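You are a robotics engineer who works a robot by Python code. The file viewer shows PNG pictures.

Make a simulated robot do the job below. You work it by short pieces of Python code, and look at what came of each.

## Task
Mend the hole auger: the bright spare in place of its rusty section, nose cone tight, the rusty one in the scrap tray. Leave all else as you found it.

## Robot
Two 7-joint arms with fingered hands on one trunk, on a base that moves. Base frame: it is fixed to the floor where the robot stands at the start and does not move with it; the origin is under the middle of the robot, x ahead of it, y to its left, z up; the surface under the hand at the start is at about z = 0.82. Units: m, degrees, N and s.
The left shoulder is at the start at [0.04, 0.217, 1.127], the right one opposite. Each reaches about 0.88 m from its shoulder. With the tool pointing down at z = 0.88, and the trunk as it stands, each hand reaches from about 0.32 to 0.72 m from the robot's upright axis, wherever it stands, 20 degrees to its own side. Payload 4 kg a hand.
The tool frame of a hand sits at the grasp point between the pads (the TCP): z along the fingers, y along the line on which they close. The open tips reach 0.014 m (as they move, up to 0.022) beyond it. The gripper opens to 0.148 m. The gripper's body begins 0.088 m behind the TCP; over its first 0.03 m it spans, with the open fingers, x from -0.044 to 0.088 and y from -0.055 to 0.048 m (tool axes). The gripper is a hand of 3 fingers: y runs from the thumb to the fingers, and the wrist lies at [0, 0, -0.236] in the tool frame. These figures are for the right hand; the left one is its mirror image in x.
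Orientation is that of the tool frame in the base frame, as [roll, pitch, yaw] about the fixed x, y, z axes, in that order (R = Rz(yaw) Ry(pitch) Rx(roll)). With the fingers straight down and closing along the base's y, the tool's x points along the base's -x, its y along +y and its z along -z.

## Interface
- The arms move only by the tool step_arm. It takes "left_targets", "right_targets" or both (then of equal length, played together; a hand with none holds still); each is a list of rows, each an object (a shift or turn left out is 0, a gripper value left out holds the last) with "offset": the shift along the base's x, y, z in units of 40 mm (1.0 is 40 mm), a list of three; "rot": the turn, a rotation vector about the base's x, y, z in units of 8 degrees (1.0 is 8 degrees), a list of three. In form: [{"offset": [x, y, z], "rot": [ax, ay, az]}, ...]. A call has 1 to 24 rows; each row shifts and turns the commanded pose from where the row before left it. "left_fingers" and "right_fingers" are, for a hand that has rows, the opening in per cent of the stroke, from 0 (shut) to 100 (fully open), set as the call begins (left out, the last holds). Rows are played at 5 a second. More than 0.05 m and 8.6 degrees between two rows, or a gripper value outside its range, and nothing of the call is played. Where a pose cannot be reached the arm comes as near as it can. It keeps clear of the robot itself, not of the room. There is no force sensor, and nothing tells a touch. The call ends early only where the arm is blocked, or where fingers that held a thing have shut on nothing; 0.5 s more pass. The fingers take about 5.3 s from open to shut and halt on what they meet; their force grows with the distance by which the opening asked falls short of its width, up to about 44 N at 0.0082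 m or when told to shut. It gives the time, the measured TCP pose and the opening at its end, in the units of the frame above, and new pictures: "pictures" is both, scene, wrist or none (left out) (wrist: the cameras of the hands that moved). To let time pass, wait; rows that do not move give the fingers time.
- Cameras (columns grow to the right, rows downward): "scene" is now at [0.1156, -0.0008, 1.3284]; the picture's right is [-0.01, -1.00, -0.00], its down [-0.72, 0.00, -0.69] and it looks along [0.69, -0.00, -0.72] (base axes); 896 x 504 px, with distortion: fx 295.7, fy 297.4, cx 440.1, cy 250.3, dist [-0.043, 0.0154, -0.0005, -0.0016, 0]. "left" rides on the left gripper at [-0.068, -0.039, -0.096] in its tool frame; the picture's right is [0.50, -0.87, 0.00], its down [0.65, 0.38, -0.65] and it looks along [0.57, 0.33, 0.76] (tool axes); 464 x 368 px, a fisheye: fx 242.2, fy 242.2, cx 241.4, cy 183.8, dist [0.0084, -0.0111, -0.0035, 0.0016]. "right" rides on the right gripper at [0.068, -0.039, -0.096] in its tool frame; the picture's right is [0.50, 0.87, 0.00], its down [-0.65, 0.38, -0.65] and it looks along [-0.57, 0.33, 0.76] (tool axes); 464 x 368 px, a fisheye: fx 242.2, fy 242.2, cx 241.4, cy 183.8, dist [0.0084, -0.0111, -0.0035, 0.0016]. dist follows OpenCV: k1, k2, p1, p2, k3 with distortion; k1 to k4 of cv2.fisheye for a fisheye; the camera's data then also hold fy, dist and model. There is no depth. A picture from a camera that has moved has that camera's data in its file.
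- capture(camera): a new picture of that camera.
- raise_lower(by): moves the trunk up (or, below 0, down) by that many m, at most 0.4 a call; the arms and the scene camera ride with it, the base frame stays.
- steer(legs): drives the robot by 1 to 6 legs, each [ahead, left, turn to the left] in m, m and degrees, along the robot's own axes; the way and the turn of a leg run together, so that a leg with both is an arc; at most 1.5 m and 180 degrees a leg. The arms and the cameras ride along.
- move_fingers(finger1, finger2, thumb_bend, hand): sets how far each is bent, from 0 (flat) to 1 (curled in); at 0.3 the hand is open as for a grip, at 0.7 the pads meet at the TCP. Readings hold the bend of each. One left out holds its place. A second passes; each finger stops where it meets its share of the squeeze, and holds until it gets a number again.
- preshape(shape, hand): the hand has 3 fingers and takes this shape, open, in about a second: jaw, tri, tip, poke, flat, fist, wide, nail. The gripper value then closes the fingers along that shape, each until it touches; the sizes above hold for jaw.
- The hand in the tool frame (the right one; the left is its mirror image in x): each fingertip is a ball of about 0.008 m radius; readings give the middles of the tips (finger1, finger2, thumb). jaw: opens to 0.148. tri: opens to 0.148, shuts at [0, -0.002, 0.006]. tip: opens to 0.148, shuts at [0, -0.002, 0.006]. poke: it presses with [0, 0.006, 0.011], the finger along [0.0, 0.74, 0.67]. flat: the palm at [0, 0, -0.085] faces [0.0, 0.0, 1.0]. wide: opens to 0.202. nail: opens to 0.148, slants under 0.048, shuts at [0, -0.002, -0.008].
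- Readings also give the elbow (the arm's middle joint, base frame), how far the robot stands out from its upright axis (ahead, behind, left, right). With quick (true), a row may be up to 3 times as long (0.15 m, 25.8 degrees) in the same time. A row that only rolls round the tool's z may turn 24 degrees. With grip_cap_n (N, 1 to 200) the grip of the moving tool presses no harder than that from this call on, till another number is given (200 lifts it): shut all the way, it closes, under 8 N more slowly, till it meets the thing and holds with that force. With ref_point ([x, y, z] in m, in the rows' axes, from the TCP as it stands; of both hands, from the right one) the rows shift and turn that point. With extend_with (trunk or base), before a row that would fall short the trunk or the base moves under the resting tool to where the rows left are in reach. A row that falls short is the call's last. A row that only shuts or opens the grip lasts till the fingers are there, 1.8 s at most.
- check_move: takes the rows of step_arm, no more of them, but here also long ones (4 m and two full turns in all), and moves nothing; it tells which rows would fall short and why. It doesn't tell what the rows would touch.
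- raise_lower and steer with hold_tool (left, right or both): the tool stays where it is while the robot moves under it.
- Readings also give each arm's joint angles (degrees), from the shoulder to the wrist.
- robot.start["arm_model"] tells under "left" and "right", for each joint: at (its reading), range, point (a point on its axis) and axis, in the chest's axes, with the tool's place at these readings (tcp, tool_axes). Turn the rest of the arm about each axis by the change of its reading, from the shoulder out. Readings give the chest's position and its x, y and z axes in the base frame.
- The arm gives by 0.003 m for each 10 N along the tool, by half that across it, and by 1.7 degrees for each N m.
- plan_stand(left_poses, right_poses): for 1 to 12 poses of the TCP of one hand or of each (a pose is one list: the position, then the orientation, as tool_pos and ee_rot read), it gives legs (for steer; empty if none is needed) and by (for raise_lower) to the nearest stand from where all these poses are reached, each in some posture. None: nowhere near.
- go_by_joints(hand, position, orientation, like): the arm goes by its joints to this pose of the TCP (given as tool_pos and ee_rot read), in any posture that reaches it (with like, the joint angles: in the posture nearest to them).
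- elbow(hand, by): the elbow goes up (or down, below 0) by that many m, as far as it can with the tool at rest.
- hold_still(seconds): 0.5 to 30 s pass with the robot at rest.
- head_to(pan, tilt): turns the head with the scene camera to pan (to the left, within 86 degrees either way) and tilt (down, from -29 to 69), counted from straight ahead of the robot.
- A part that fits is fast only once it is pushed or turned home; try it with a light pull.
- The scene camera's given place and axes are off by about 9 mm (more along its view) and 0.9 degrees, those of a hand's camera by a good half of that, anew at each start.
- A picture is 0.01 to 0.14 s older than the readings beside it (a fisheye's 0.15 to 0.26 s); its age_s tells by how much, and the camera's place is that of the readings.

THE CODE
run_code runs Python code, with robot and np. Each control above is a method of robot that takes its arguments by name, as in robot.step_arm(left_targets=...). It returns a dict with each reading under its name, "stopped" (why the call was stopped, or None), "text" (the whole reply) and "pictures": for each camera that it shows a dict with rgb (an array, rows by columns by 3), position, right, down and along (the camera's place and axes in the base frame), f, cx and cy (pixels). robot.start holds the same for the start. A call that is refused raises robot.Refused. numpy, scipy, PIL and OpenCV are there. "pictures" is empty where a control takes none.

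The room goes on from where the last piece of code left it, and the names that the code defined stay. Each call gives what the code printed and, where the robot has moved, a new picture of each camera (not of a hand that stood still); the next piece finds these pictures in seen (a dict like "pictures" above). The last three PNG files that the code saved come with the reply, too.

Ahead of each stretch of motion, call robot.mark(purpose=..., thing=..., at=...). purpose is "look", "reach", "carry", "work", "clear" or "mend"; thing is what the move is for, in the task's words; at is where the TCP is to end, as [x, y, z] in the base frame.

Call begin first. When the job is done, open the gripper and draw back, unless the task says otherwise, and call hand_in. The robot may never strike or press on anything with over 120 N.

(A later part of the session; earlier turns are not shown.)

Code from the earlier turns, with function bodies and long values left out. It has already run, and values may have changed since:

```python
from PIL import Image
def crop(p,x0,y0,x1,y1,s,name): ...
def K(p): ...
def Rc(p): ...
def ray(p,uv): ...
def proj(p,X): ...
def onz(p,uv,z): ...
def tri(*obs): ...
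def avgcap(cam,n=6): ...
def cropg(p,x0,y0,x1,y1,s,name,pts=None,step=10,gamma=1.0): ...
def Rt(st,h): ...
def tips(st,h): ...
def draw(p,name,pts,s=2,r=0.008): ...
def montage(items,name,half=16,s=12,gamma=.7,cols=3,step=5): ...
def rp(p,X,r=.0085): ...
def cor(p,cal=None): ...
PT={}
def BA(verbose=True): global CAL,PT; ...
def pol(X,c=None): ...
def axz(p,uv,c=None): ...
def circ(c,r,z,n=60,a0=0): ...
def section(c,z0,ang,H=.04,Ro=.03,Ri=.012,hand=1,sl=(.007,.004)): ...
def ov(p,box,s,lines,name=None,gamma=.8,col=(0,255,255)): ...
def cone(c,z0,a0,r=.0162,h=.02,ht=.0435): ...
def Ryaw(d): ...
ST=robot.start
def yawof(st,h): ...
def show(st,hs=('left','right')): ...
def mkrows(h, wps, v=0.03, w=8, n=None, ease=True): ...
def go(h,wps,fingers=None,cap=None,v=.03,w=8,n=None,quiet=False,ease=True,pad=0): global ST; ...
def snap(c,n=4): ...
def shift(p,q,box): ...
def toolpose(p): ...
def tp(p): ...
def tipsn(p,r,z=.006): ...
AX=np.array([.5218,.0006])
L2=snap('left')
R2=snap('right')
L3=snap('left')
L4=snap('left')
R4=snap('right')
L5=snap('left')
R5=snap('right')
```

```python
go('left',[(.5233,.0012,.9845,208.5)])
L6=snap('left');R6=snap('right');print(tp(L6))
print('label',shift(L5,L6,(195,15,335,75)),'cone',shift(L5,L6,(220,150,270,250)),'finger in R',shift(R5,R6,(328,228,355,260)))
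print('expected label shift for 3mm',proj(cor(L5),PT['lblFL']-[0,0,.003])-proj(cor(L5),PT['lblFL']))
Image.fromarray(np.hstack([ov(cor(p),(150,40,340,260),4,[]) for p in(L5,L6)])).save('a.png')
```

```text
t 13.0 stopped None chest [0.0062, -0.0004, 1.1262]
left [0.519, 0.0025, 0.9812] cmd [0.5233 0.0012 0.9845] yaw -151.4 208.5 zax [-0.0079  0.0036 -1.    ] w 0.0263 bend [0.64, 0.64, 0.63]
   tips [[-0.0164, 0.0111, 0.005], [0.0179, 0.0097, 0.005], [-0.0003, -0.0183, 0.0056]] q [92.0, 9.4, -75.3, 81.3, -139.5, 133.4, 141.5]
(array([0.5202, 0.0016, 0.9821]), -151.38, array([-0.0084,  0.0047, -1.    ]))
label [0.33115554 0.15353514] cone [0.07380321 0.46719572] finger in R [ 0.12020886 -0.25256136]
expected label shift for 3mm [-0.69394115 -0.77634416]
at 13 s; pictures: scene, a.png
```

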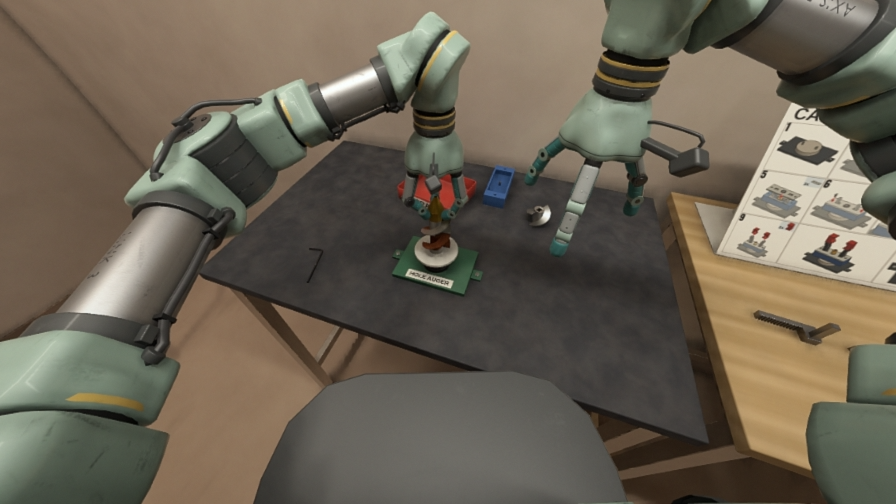

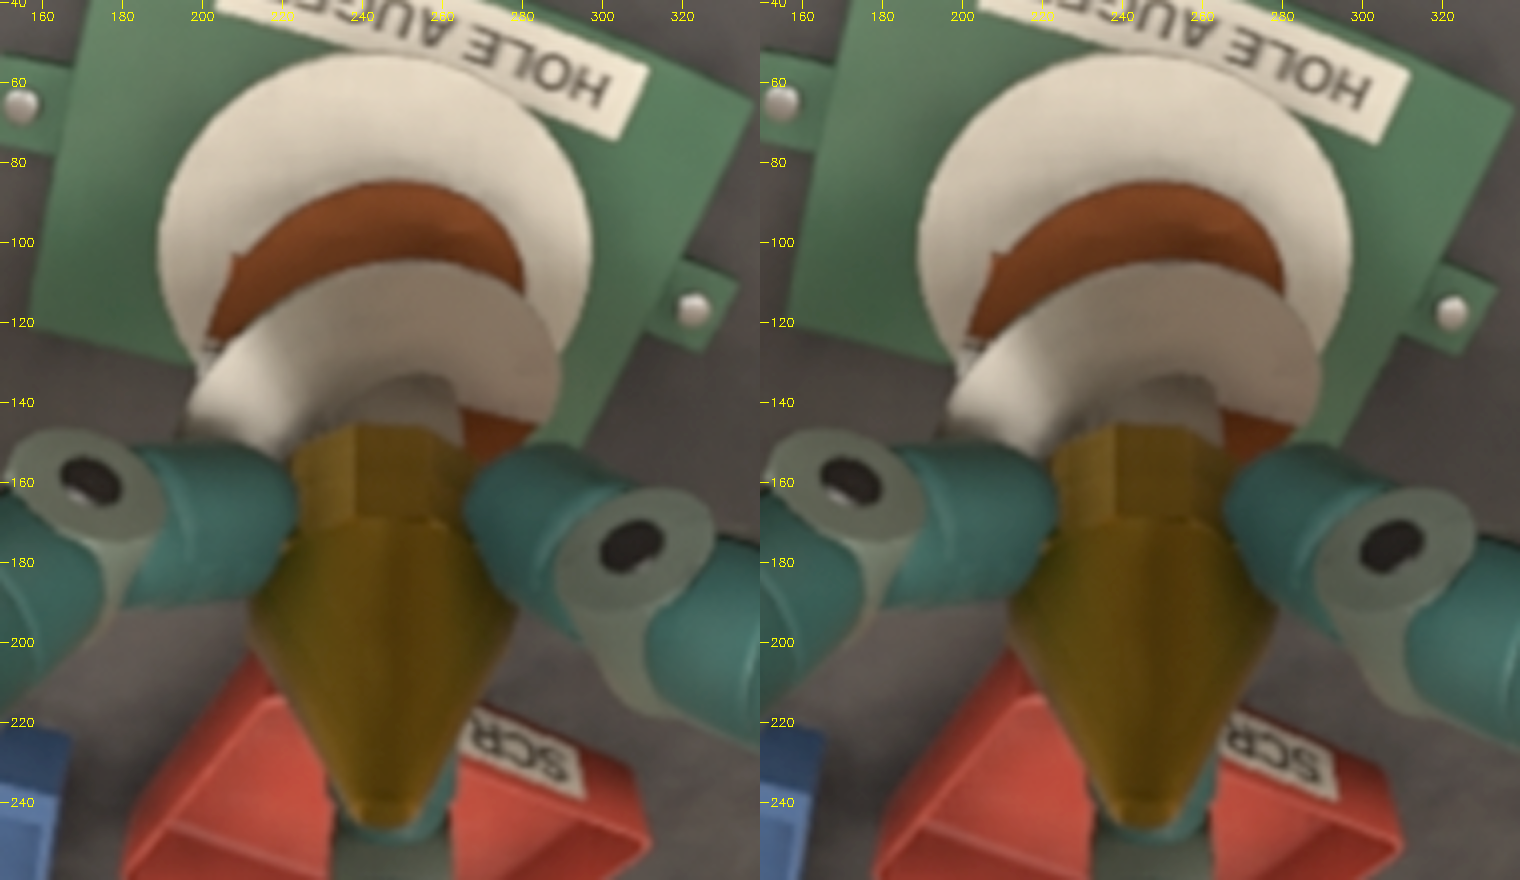

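```python
go('left',[(.5220,.0015,.9815,208.5)],fingers=28,pad=3,quiet=True)
go('left',[(.5220,.0015,.9815,-91.5)],w=22)
L7=snap('left');R7=snap('right');print(tp(L7))
print('cone rise px',shift(R2,R7,(310,234,330,253)),'ref',shift(R2,R7,(240,115,345,200)),'per mm',proj(cor(R2),[*AX,1.001])-proj(cor(R2),[*AX,1.0]))
Image.fromarray(np.hstack([ov(cor(p),(150,40,340,260),4,[]) for p in(L2,L7)])).save('a.png')
Image.fromarray(np.hstack([ov(cor(p),(270,160,360,270),8,[]) for p in(R2,R7)])).save('b.png')
```

```text
t 17.8 stopped None chest [0.0056, -0.0008, 1.1258]
left [0.5198, 0.0002, 0.984] cmd [0.522  0.0015 0.9815] yaw -91.4 -91.5 zax [ 0.0053  0.0034 -1.    ] w 0.0432 bend [0.59, 0.59, 0.58]
   tips [[-0.0239, 0.0153, 0.0049], [0.0252, 0.014, 0.0064], [0.0001, -0.0293, 0.0049]] q [109.8, 9.6, -103.5, 81.7, -100.5, 100.3, -143.7]
(array([0.5215, 0.0004, 0.9846]), -91.44, array([ 0.0025,  0.0008, -1.    ]))
cone rise px [ 0.82880193 -0.43836606] ref [-0.04216421  0.04031542] per mm [0.14897507 0.59738669]
at 18 s; pictures: scene, left, a.png, b.png
```

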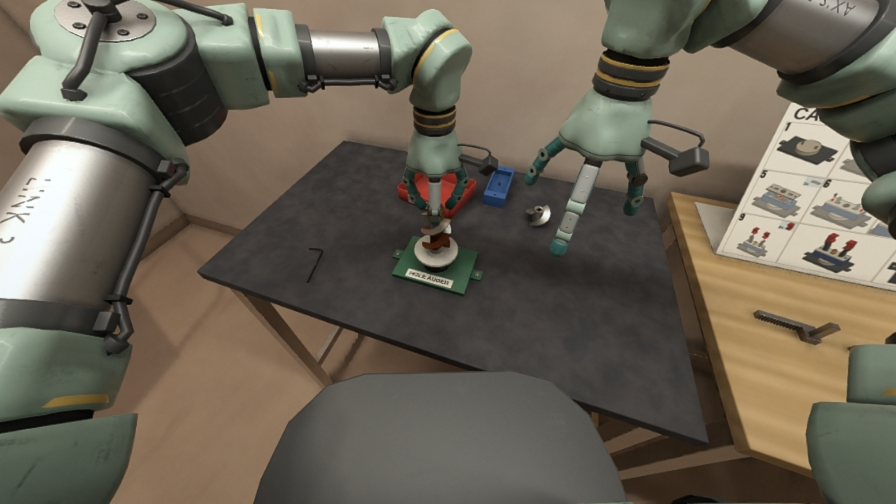

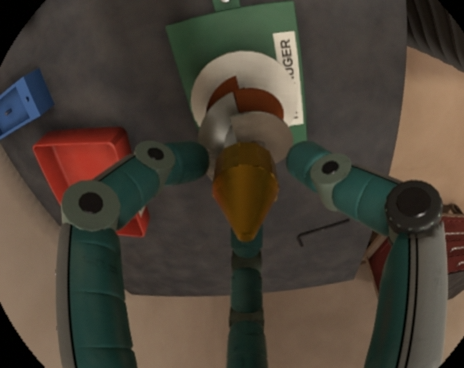

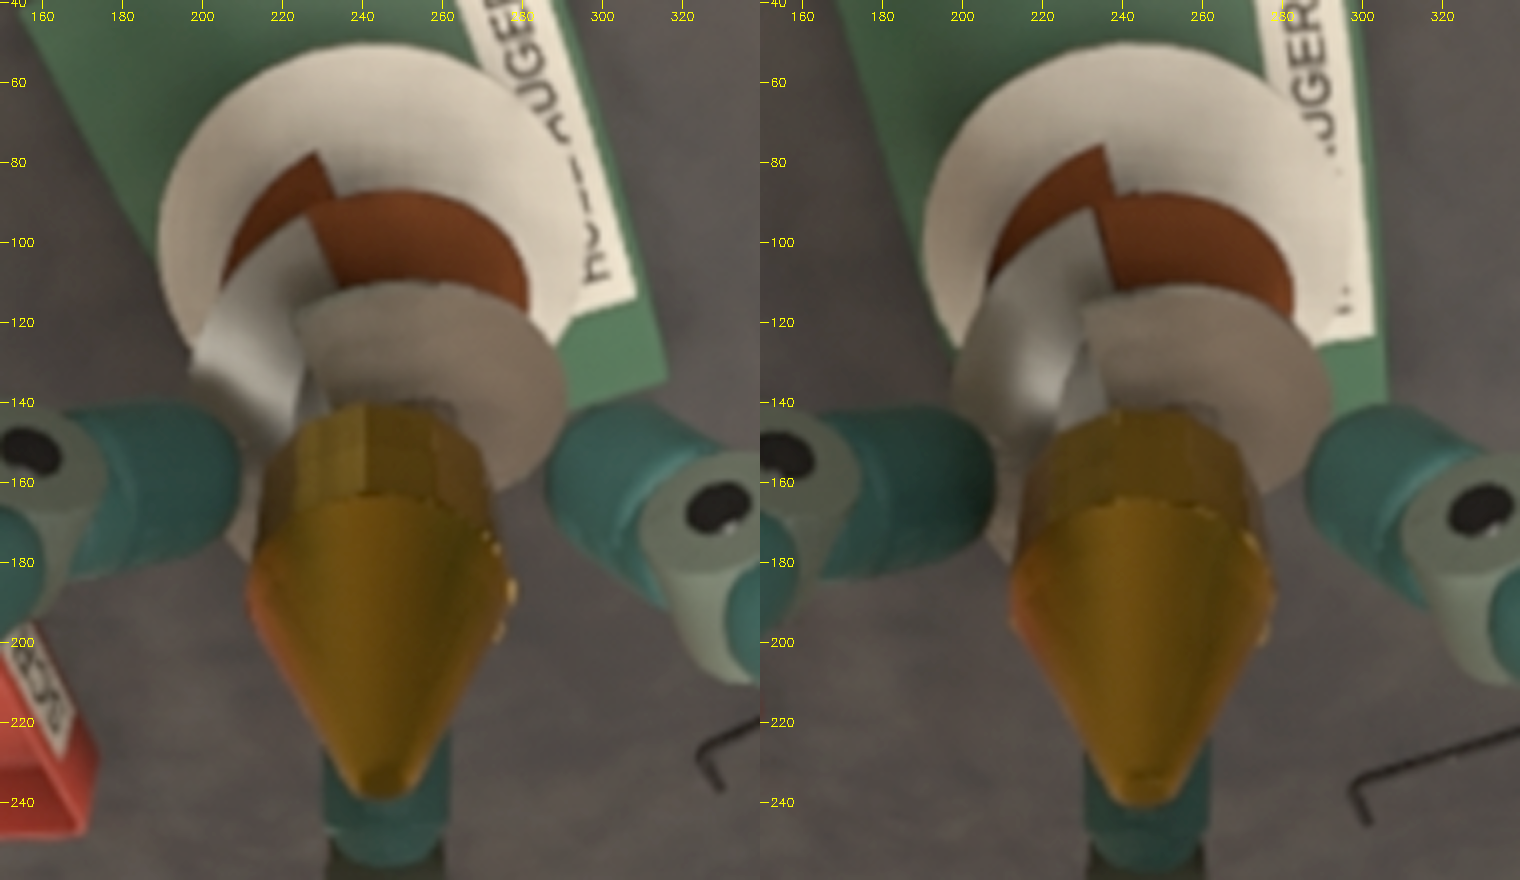

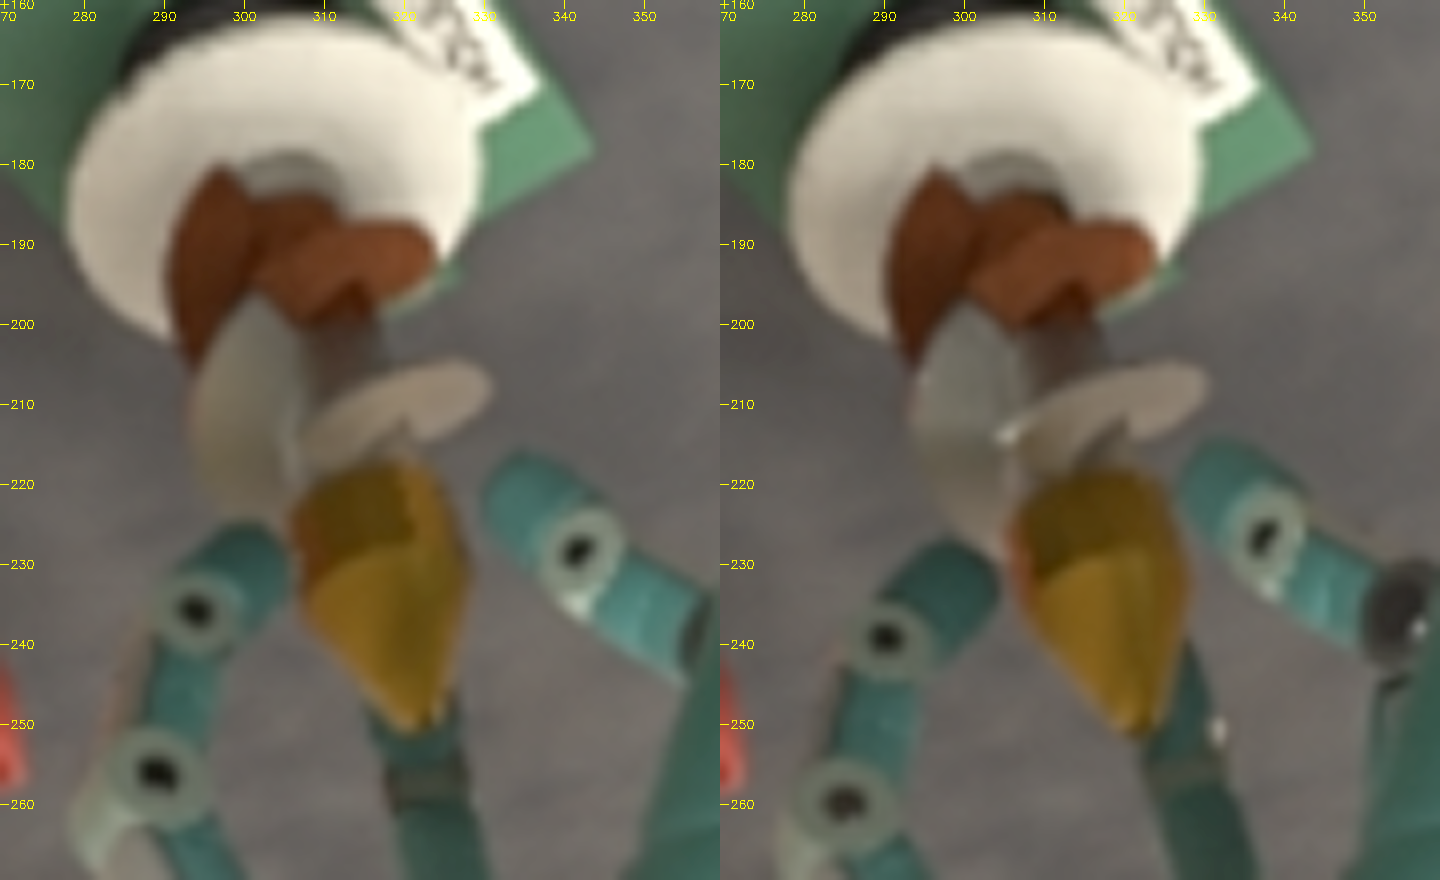

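```python
go('left',[(.5222,.0013,.981,-91.5)],fingers=0,pad=4,quiet=True)
L8=snap('left');print(tp(L8),ST['left_tool_pos'],ST['left_width'])
go('left',[(.5222,.0013,.984,188.5),(.5222,.0013,.9868,208.5)],w=20)
L9=snap('left');R9=snap('right');print(tp(L9))
Image.fromarray(np.hstack([ov(cor(p),(150,40,340,260),4,[]) for p in(L8,L9)])).save('a.png')
Image.fromarray(np.hstack([ov(cor(p),(270,160,360,270),8,[]) for p in(R6,R9)])).save('b.png')
```

```text
(array([0.5205, 0.0002, 0.9823]), -91.46, array([-0.0001,  0.0005, -1.    ])) [0.5195, 0.0005, 0.9831] 0.0288
t 24.1 stopped None chest [0.0083, -0.0007, 1.1262]
left [0.5197, 0.0007, 0.9847] cmd [0.5222 0.0013 0.9868] yaw -151.7 208.5 zax [-0.0015 -0.0008 -1.    ] w 0.0287 bend [0.64, 0.64, 0.63]
   tips [[-0.0163, 0.0102, 0.0056], [0.0185, 0.0093, 0.0052], [0.0002, -0.0187, 0.0038]] q [92.7, 9.6, -75.6, 81.8, -138.5, 132.7, 142.1]
(array([0.5211, 0.0018, 0.9833]), -151.79, array([-0.003 ,  0.0016, -1.    ]))
at 24 s; pictures: scene, left, a.png, b.png
```

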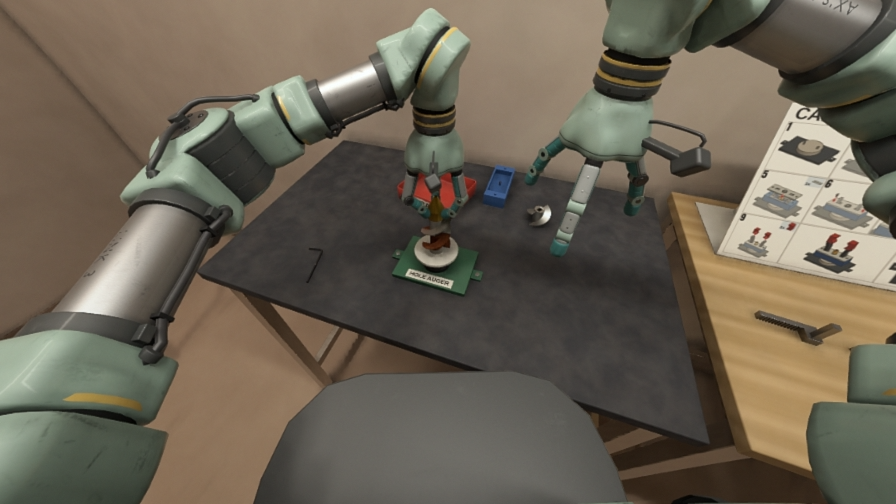

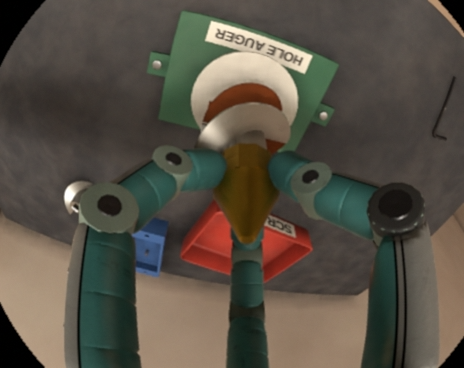

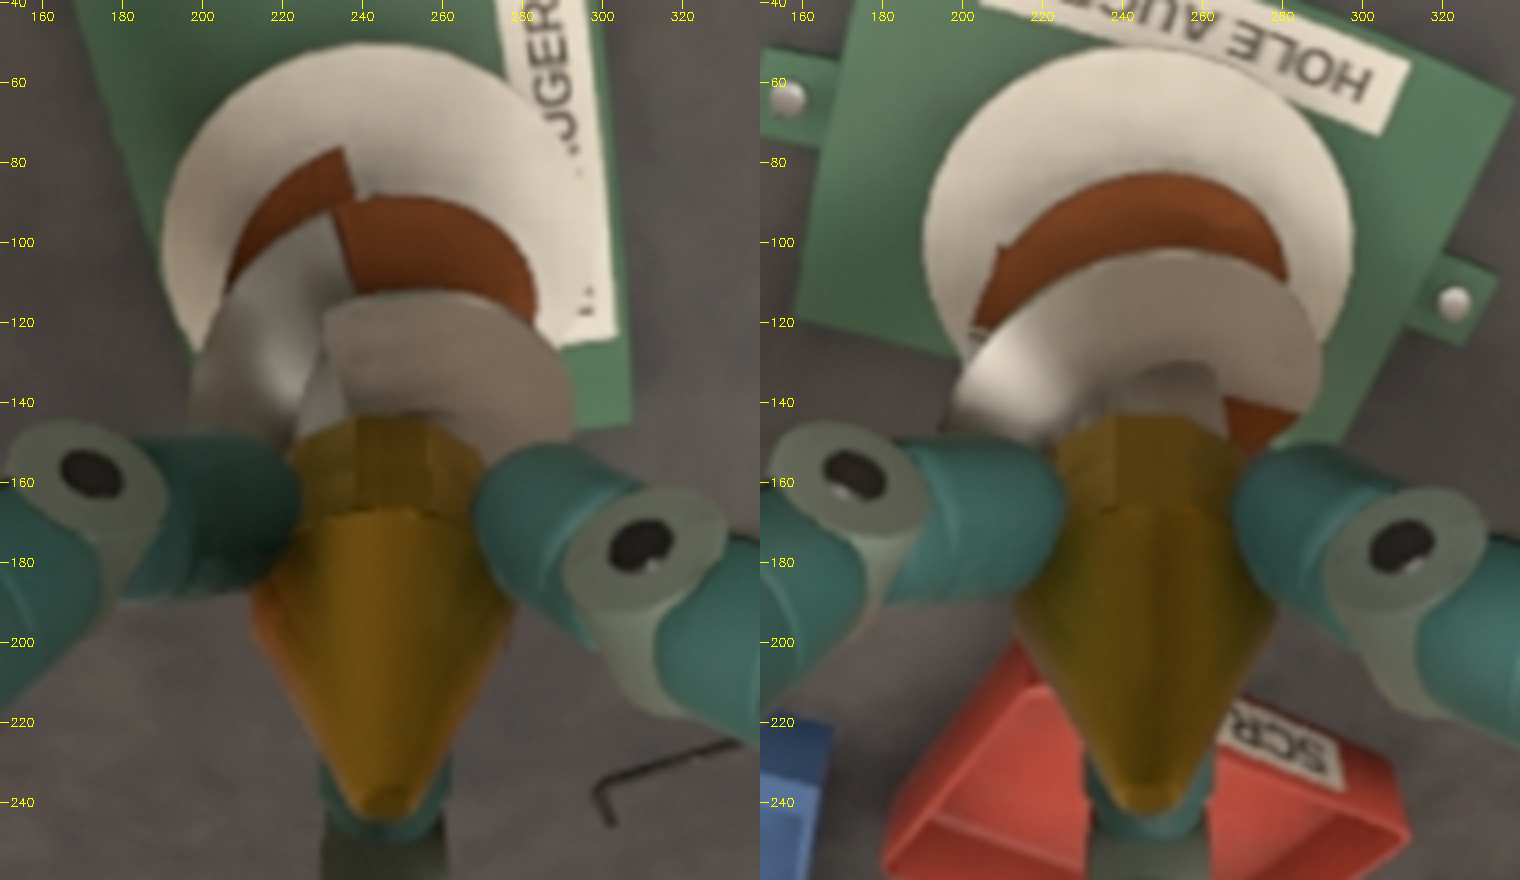

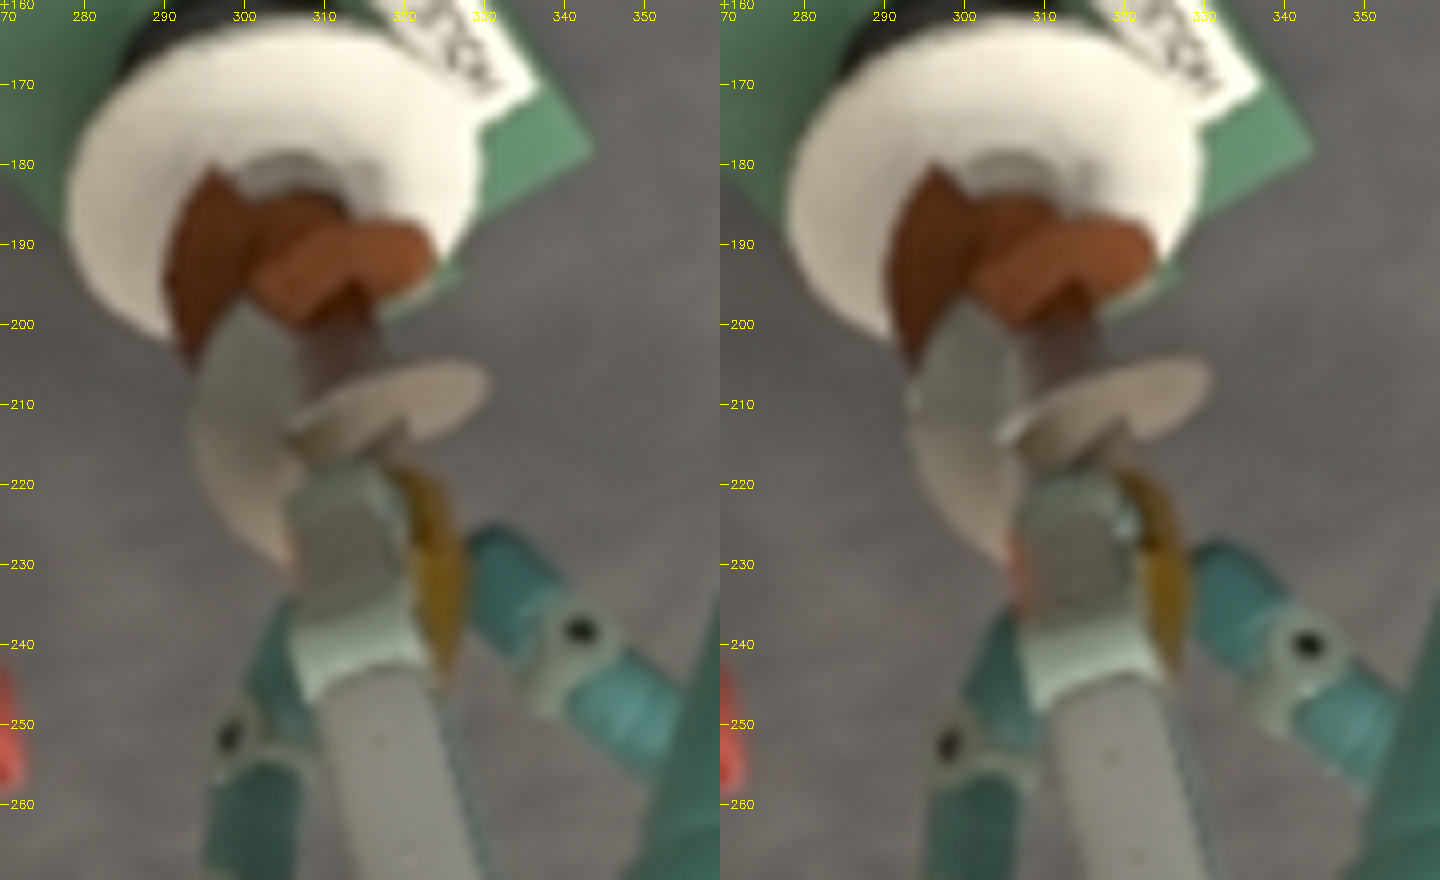

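```python
go('left',[(.5222,.0013,.982,208.5)],fingers=28,pad=3,quiet=True)
go('left',[(.5222,.0013,.982,-91.5)],w=22,quiet=True)
L10=snap('left');R10=snap('right');print(tp(L10))
go('left',[(.5222,.0013,.982,-91.5)],fingers=0,pad=4,quiet=True)
L11=snap('left');print(tp(L11),ST['left_tool_pos'],ST['left_width'])
go('left',[(.5222,.0013,.985,188.5),(.5222,.0013,.988,208.5)],w=20)
L12=snap('left');R12=snap('right');print(tp(L12))
Image.fromarray(np.hstack([ov(cor(p),(180,40,310,260),4,[]) for p in(L10,L11,L12)])).save('a.png')
Image.fromarray(np.hstack([ov(cor(p),(270,160,360,270),8,[]) for p in(R10,R12)])).save('b.png')
```

```text
(array([0.5205, 0.0011, 0.984 ]), -91.61, array([-0.0012,  0.0033, -1.    ]))
(array([0.5194, 0.0022, 0.9832]), -91.48, array([-0.0026,  0.0015, -1.    ])) [0.5184, 0.0005, 0.9827] 0.026
t 35.6 stopped None chest [0.008, -0.0001, 1.1266]
left [0.5203, 0.0032, 0.9848] cmd [0.5222 0.0013 0.988 ] yaw -151.2 208.5 zax [-0.0054 -0.001  -1.    ] w 0.0261 bend [0.64, 0.64, 0.64]
   tips [[-0.0183, 0.0107, 0.005], [0.0168, 0.011, 0.0054], [-0.0001, -0.0182, 0.0059]] q [93.6, 9.9, -77.0, 81.7, -135.9, 130.7, 143.5]
(array([0.5215, 0.0036, 0.984 ]), -151.21, array([-0.0065, -0.0012, -1.    ]))
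at 36 s; pictures: scene, a.png, b.png
```

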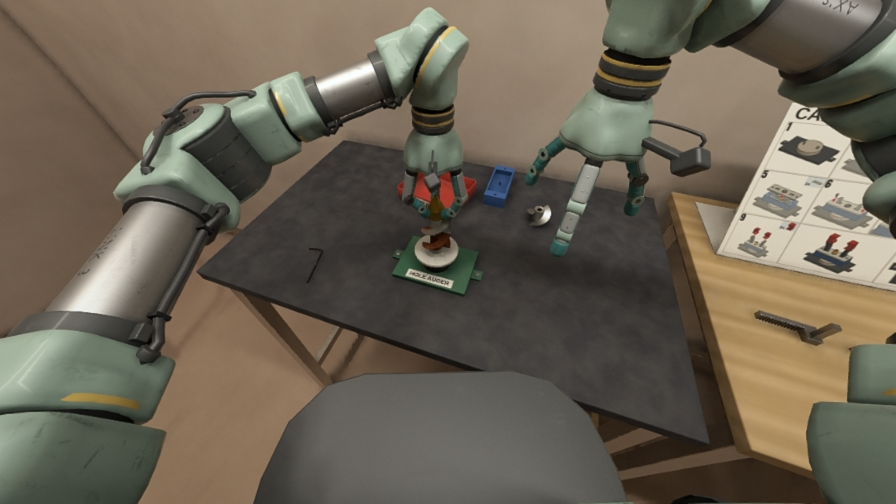

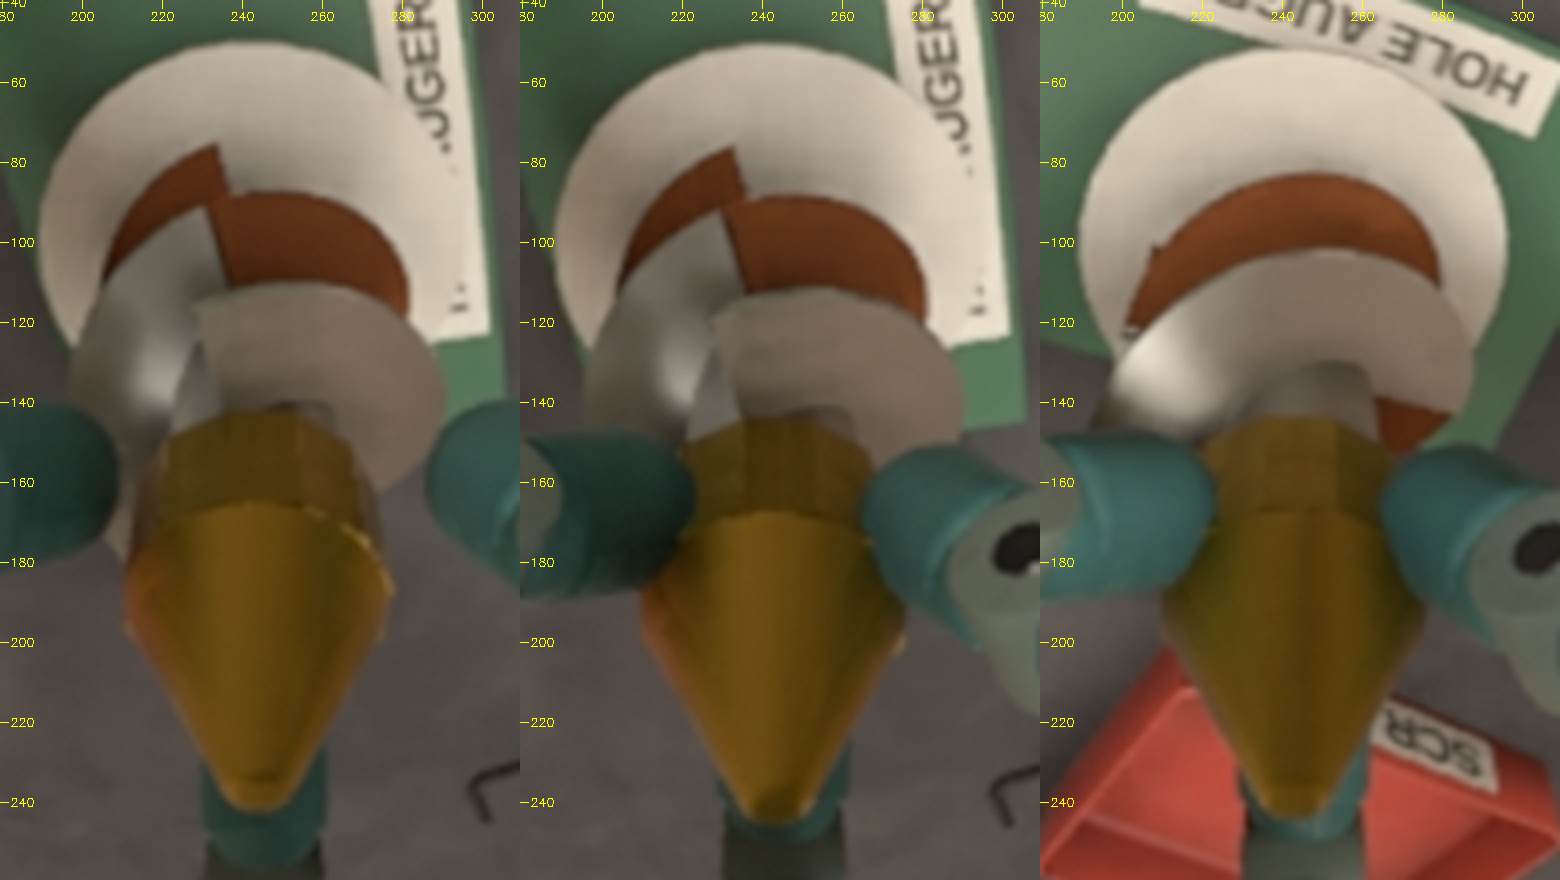

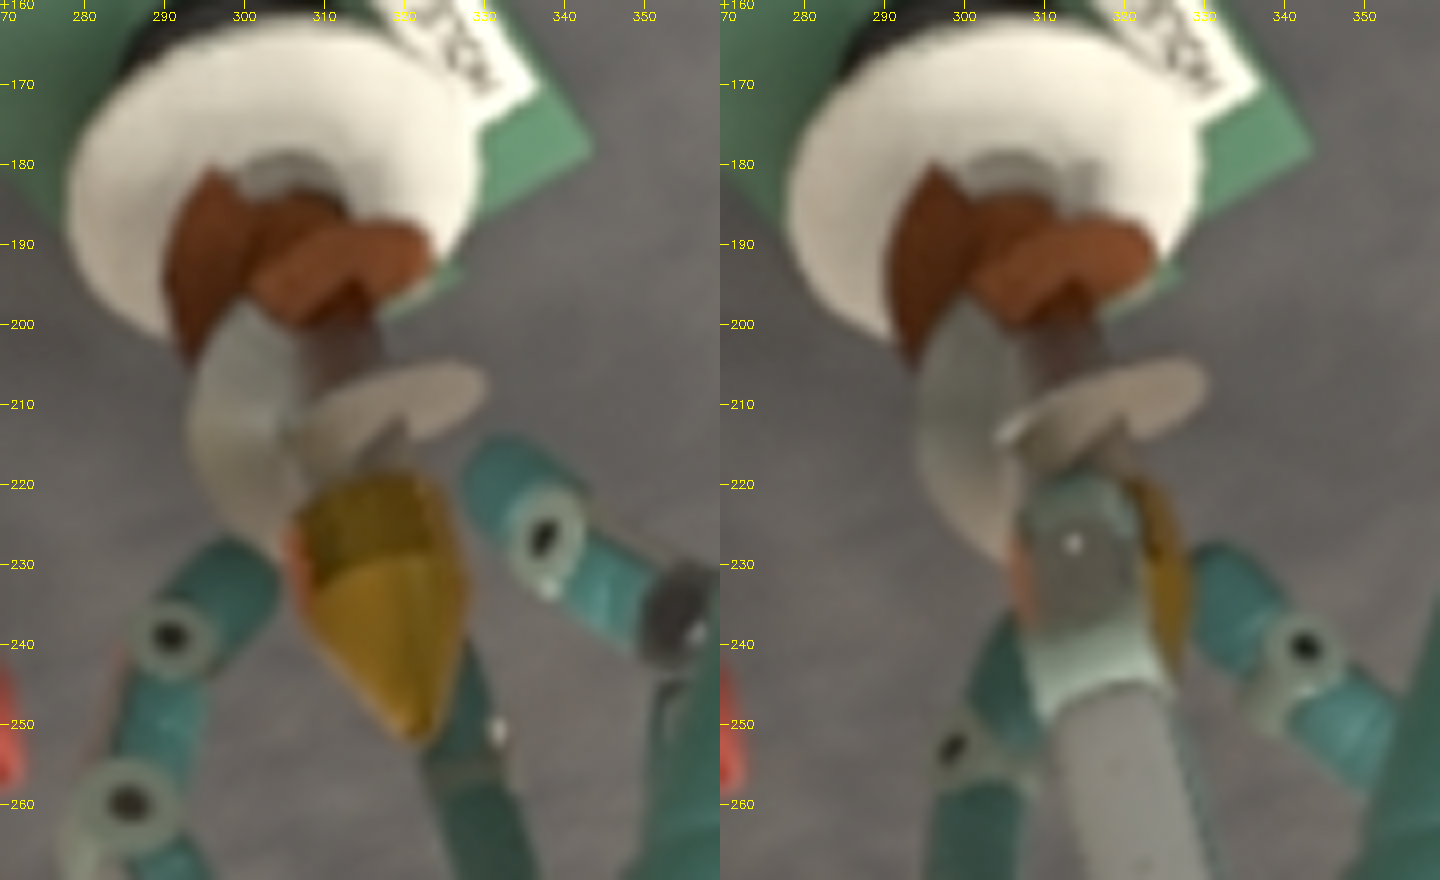

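```python
def stroke_out(z):
    go('left',[(.5222,.0013,z,208.5)],fingers=28,pad=3,quiet=True)
    go('left',[(.5222,.0013,z,-91.5)],w=22,quiet=True)
    a=snap('left');ra=snap('right');print(tp(a))
    go('left',[(.5222,.0013,z,-91.5)],fingers=0,pad=4,quiet=True)
    b=snap('left');print(tp(b),ST['left_tool_pos'],ST['left_width'])
    go('left',[(.5222,.0013,z+.0025,188.5),(.5222,.0013,z+.005,208.5)],w=20)
    c=snap('left');rc=snap('right');print(tp(c))
    Image.fromarray(np.hstack([ov(cor(p),(180,40,310,260),4,[]) for p in(a,b,c)])).save('a.png')
    Image.fromarray(np.hstack([ov(cor(p),(270,160,360,270),8,[]) for p in(ra,rc)])).save('b.png')
    return a,b,c,ra,rc
K4=stroke_out(.983)
```

```text
(array([0.5214, 0.0009, 0.9869]), -91.5, array([-0.0026,  0.0014, -1.    ]))
(array([0.5206, 0.0019, 0.9836]), -91.41, array([-0.0021,  0.0002, -1.    ])) [0.5186, 0.0018, 0.9846] 0.0272
t 46.8 stopped None chest [0.0069, -0.0014, 1.1253]
left [0.5213, 0.0006, 0.9853] cmd [0.5222 0.0013 0.988 ] yaw -151.4 208.5 zax [-0.0039 -0.0001 -1.    ] w 0.0271 bend [0.64, 0.64, 0.63]
   tips [[-0.018, 0.0115, 0.0043], [0.0172, 0.0097, 0.005], [0.0, -0.0179, 0.0038]] q [94.1, 9.8, -77.5, 81.5, -135.5, 130.5, 143.6]
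(array([0.5207, 0.0025, 0.9861]), -151.35, array([-0.0047,  0.0022, -1.    ]))
at 47 s; pictures: scene, a.png, b.png
```

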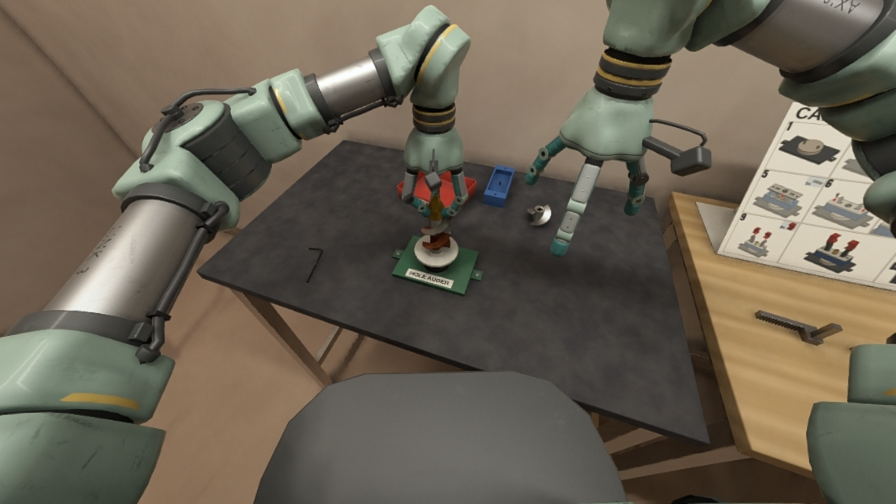

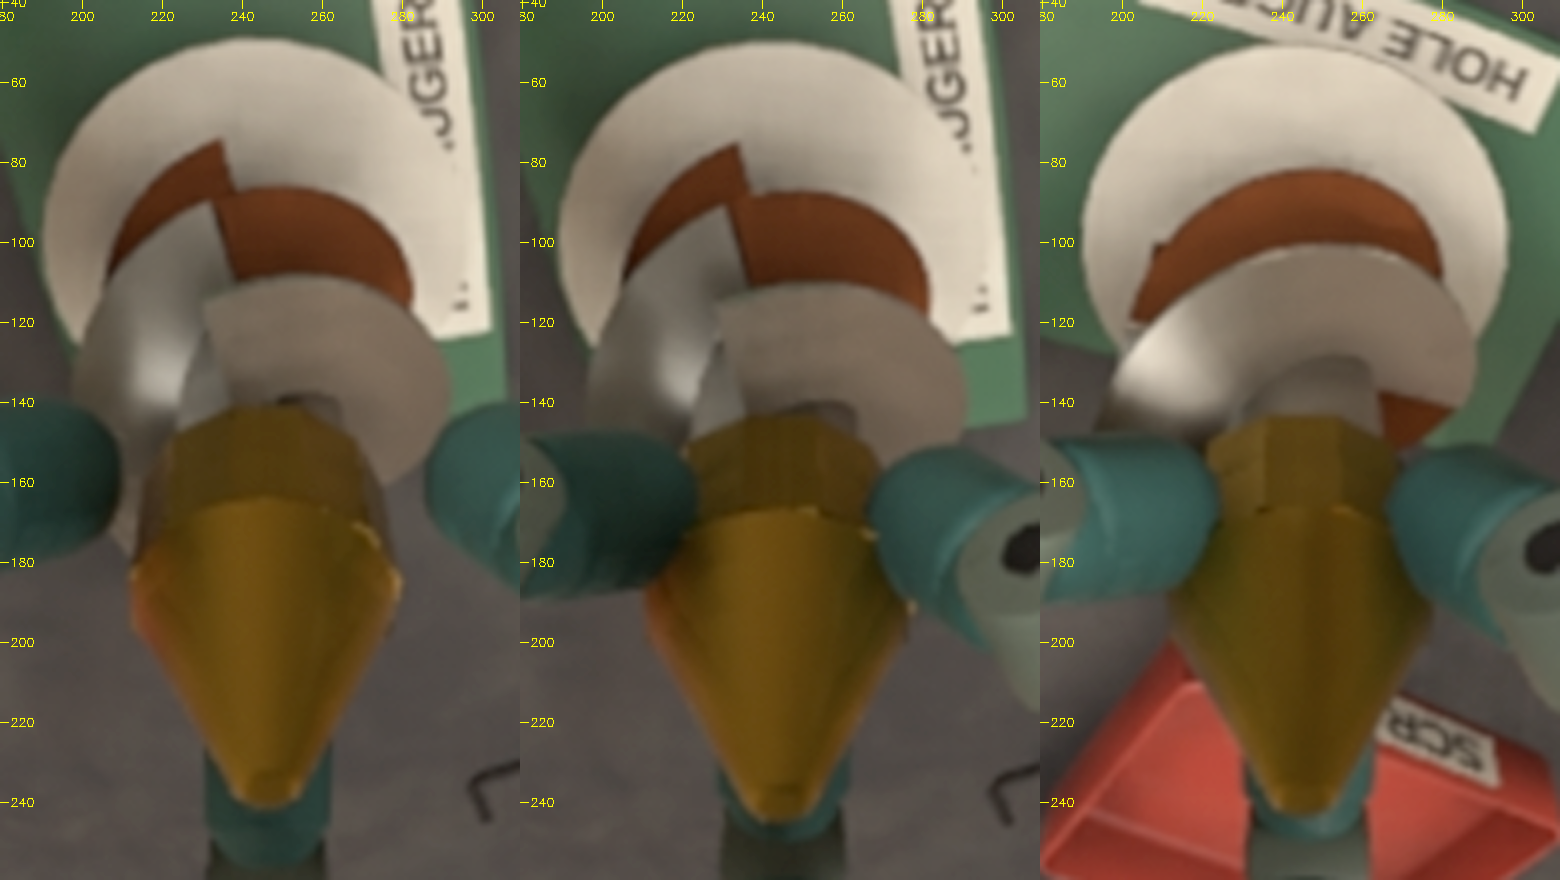

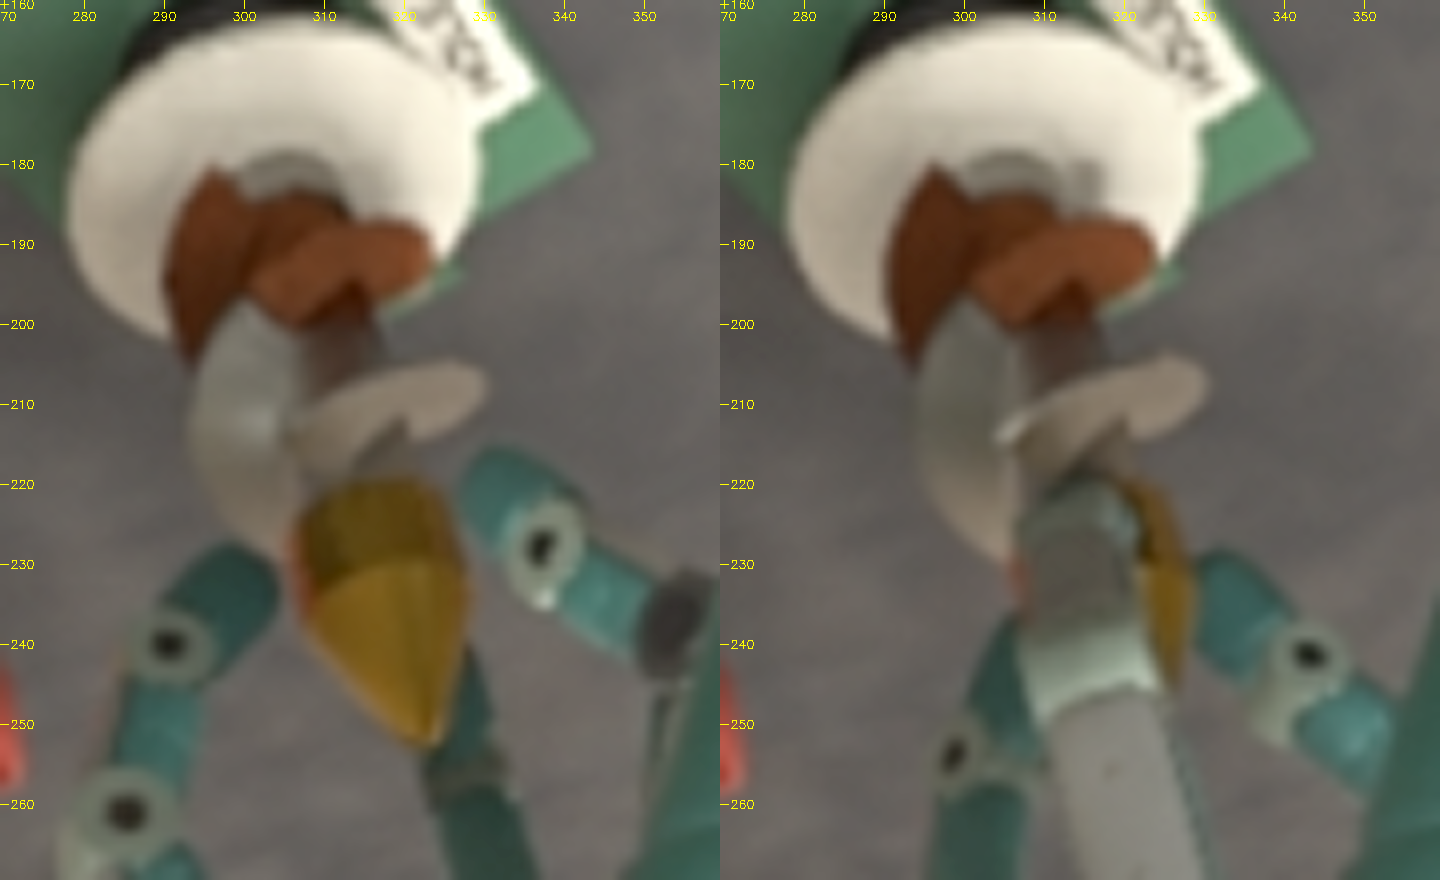

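```python
K5=stroke_out(.9842)
```

```text
(array([0.5208, 0.0016, 0.9861]), -91.52, array([ 0.0024,  0.0024, -1.    ]))
(array([0.5207, 0.0017, 0.9854]), -91.39, array([ 0.002 ,  0.0029, -1.    ])) [0.5187, 0.0003, 0.985] 0.0262
t 58.0 stopped None chest [0.0062, -0.0005, 1.1262]
left [0.5196, 0.0012, 0.9908] cmd [0.5222 0.0013 0.9892] yaw -151.4 208.5 zax [-0.0047  0.0014 -1.    ] w 0.0264 bend [0.64, 0.64, 0.63]
   tips [[-0.0183, 0.0111, 0.005], [0.0171, 0.0109, 0.0043], [0.0004, -0.0178, 0.0039]] q [95.6, 9.9, -79.2, 81.1, -132.4, 128.4, 144.6]
(array([0.5214, 0.0007, 0.9918]), -151.38, array([-0.0028,  0.0001, -1.    ]))
at 58 s; pictures: scene, left, a.png, b.png
```

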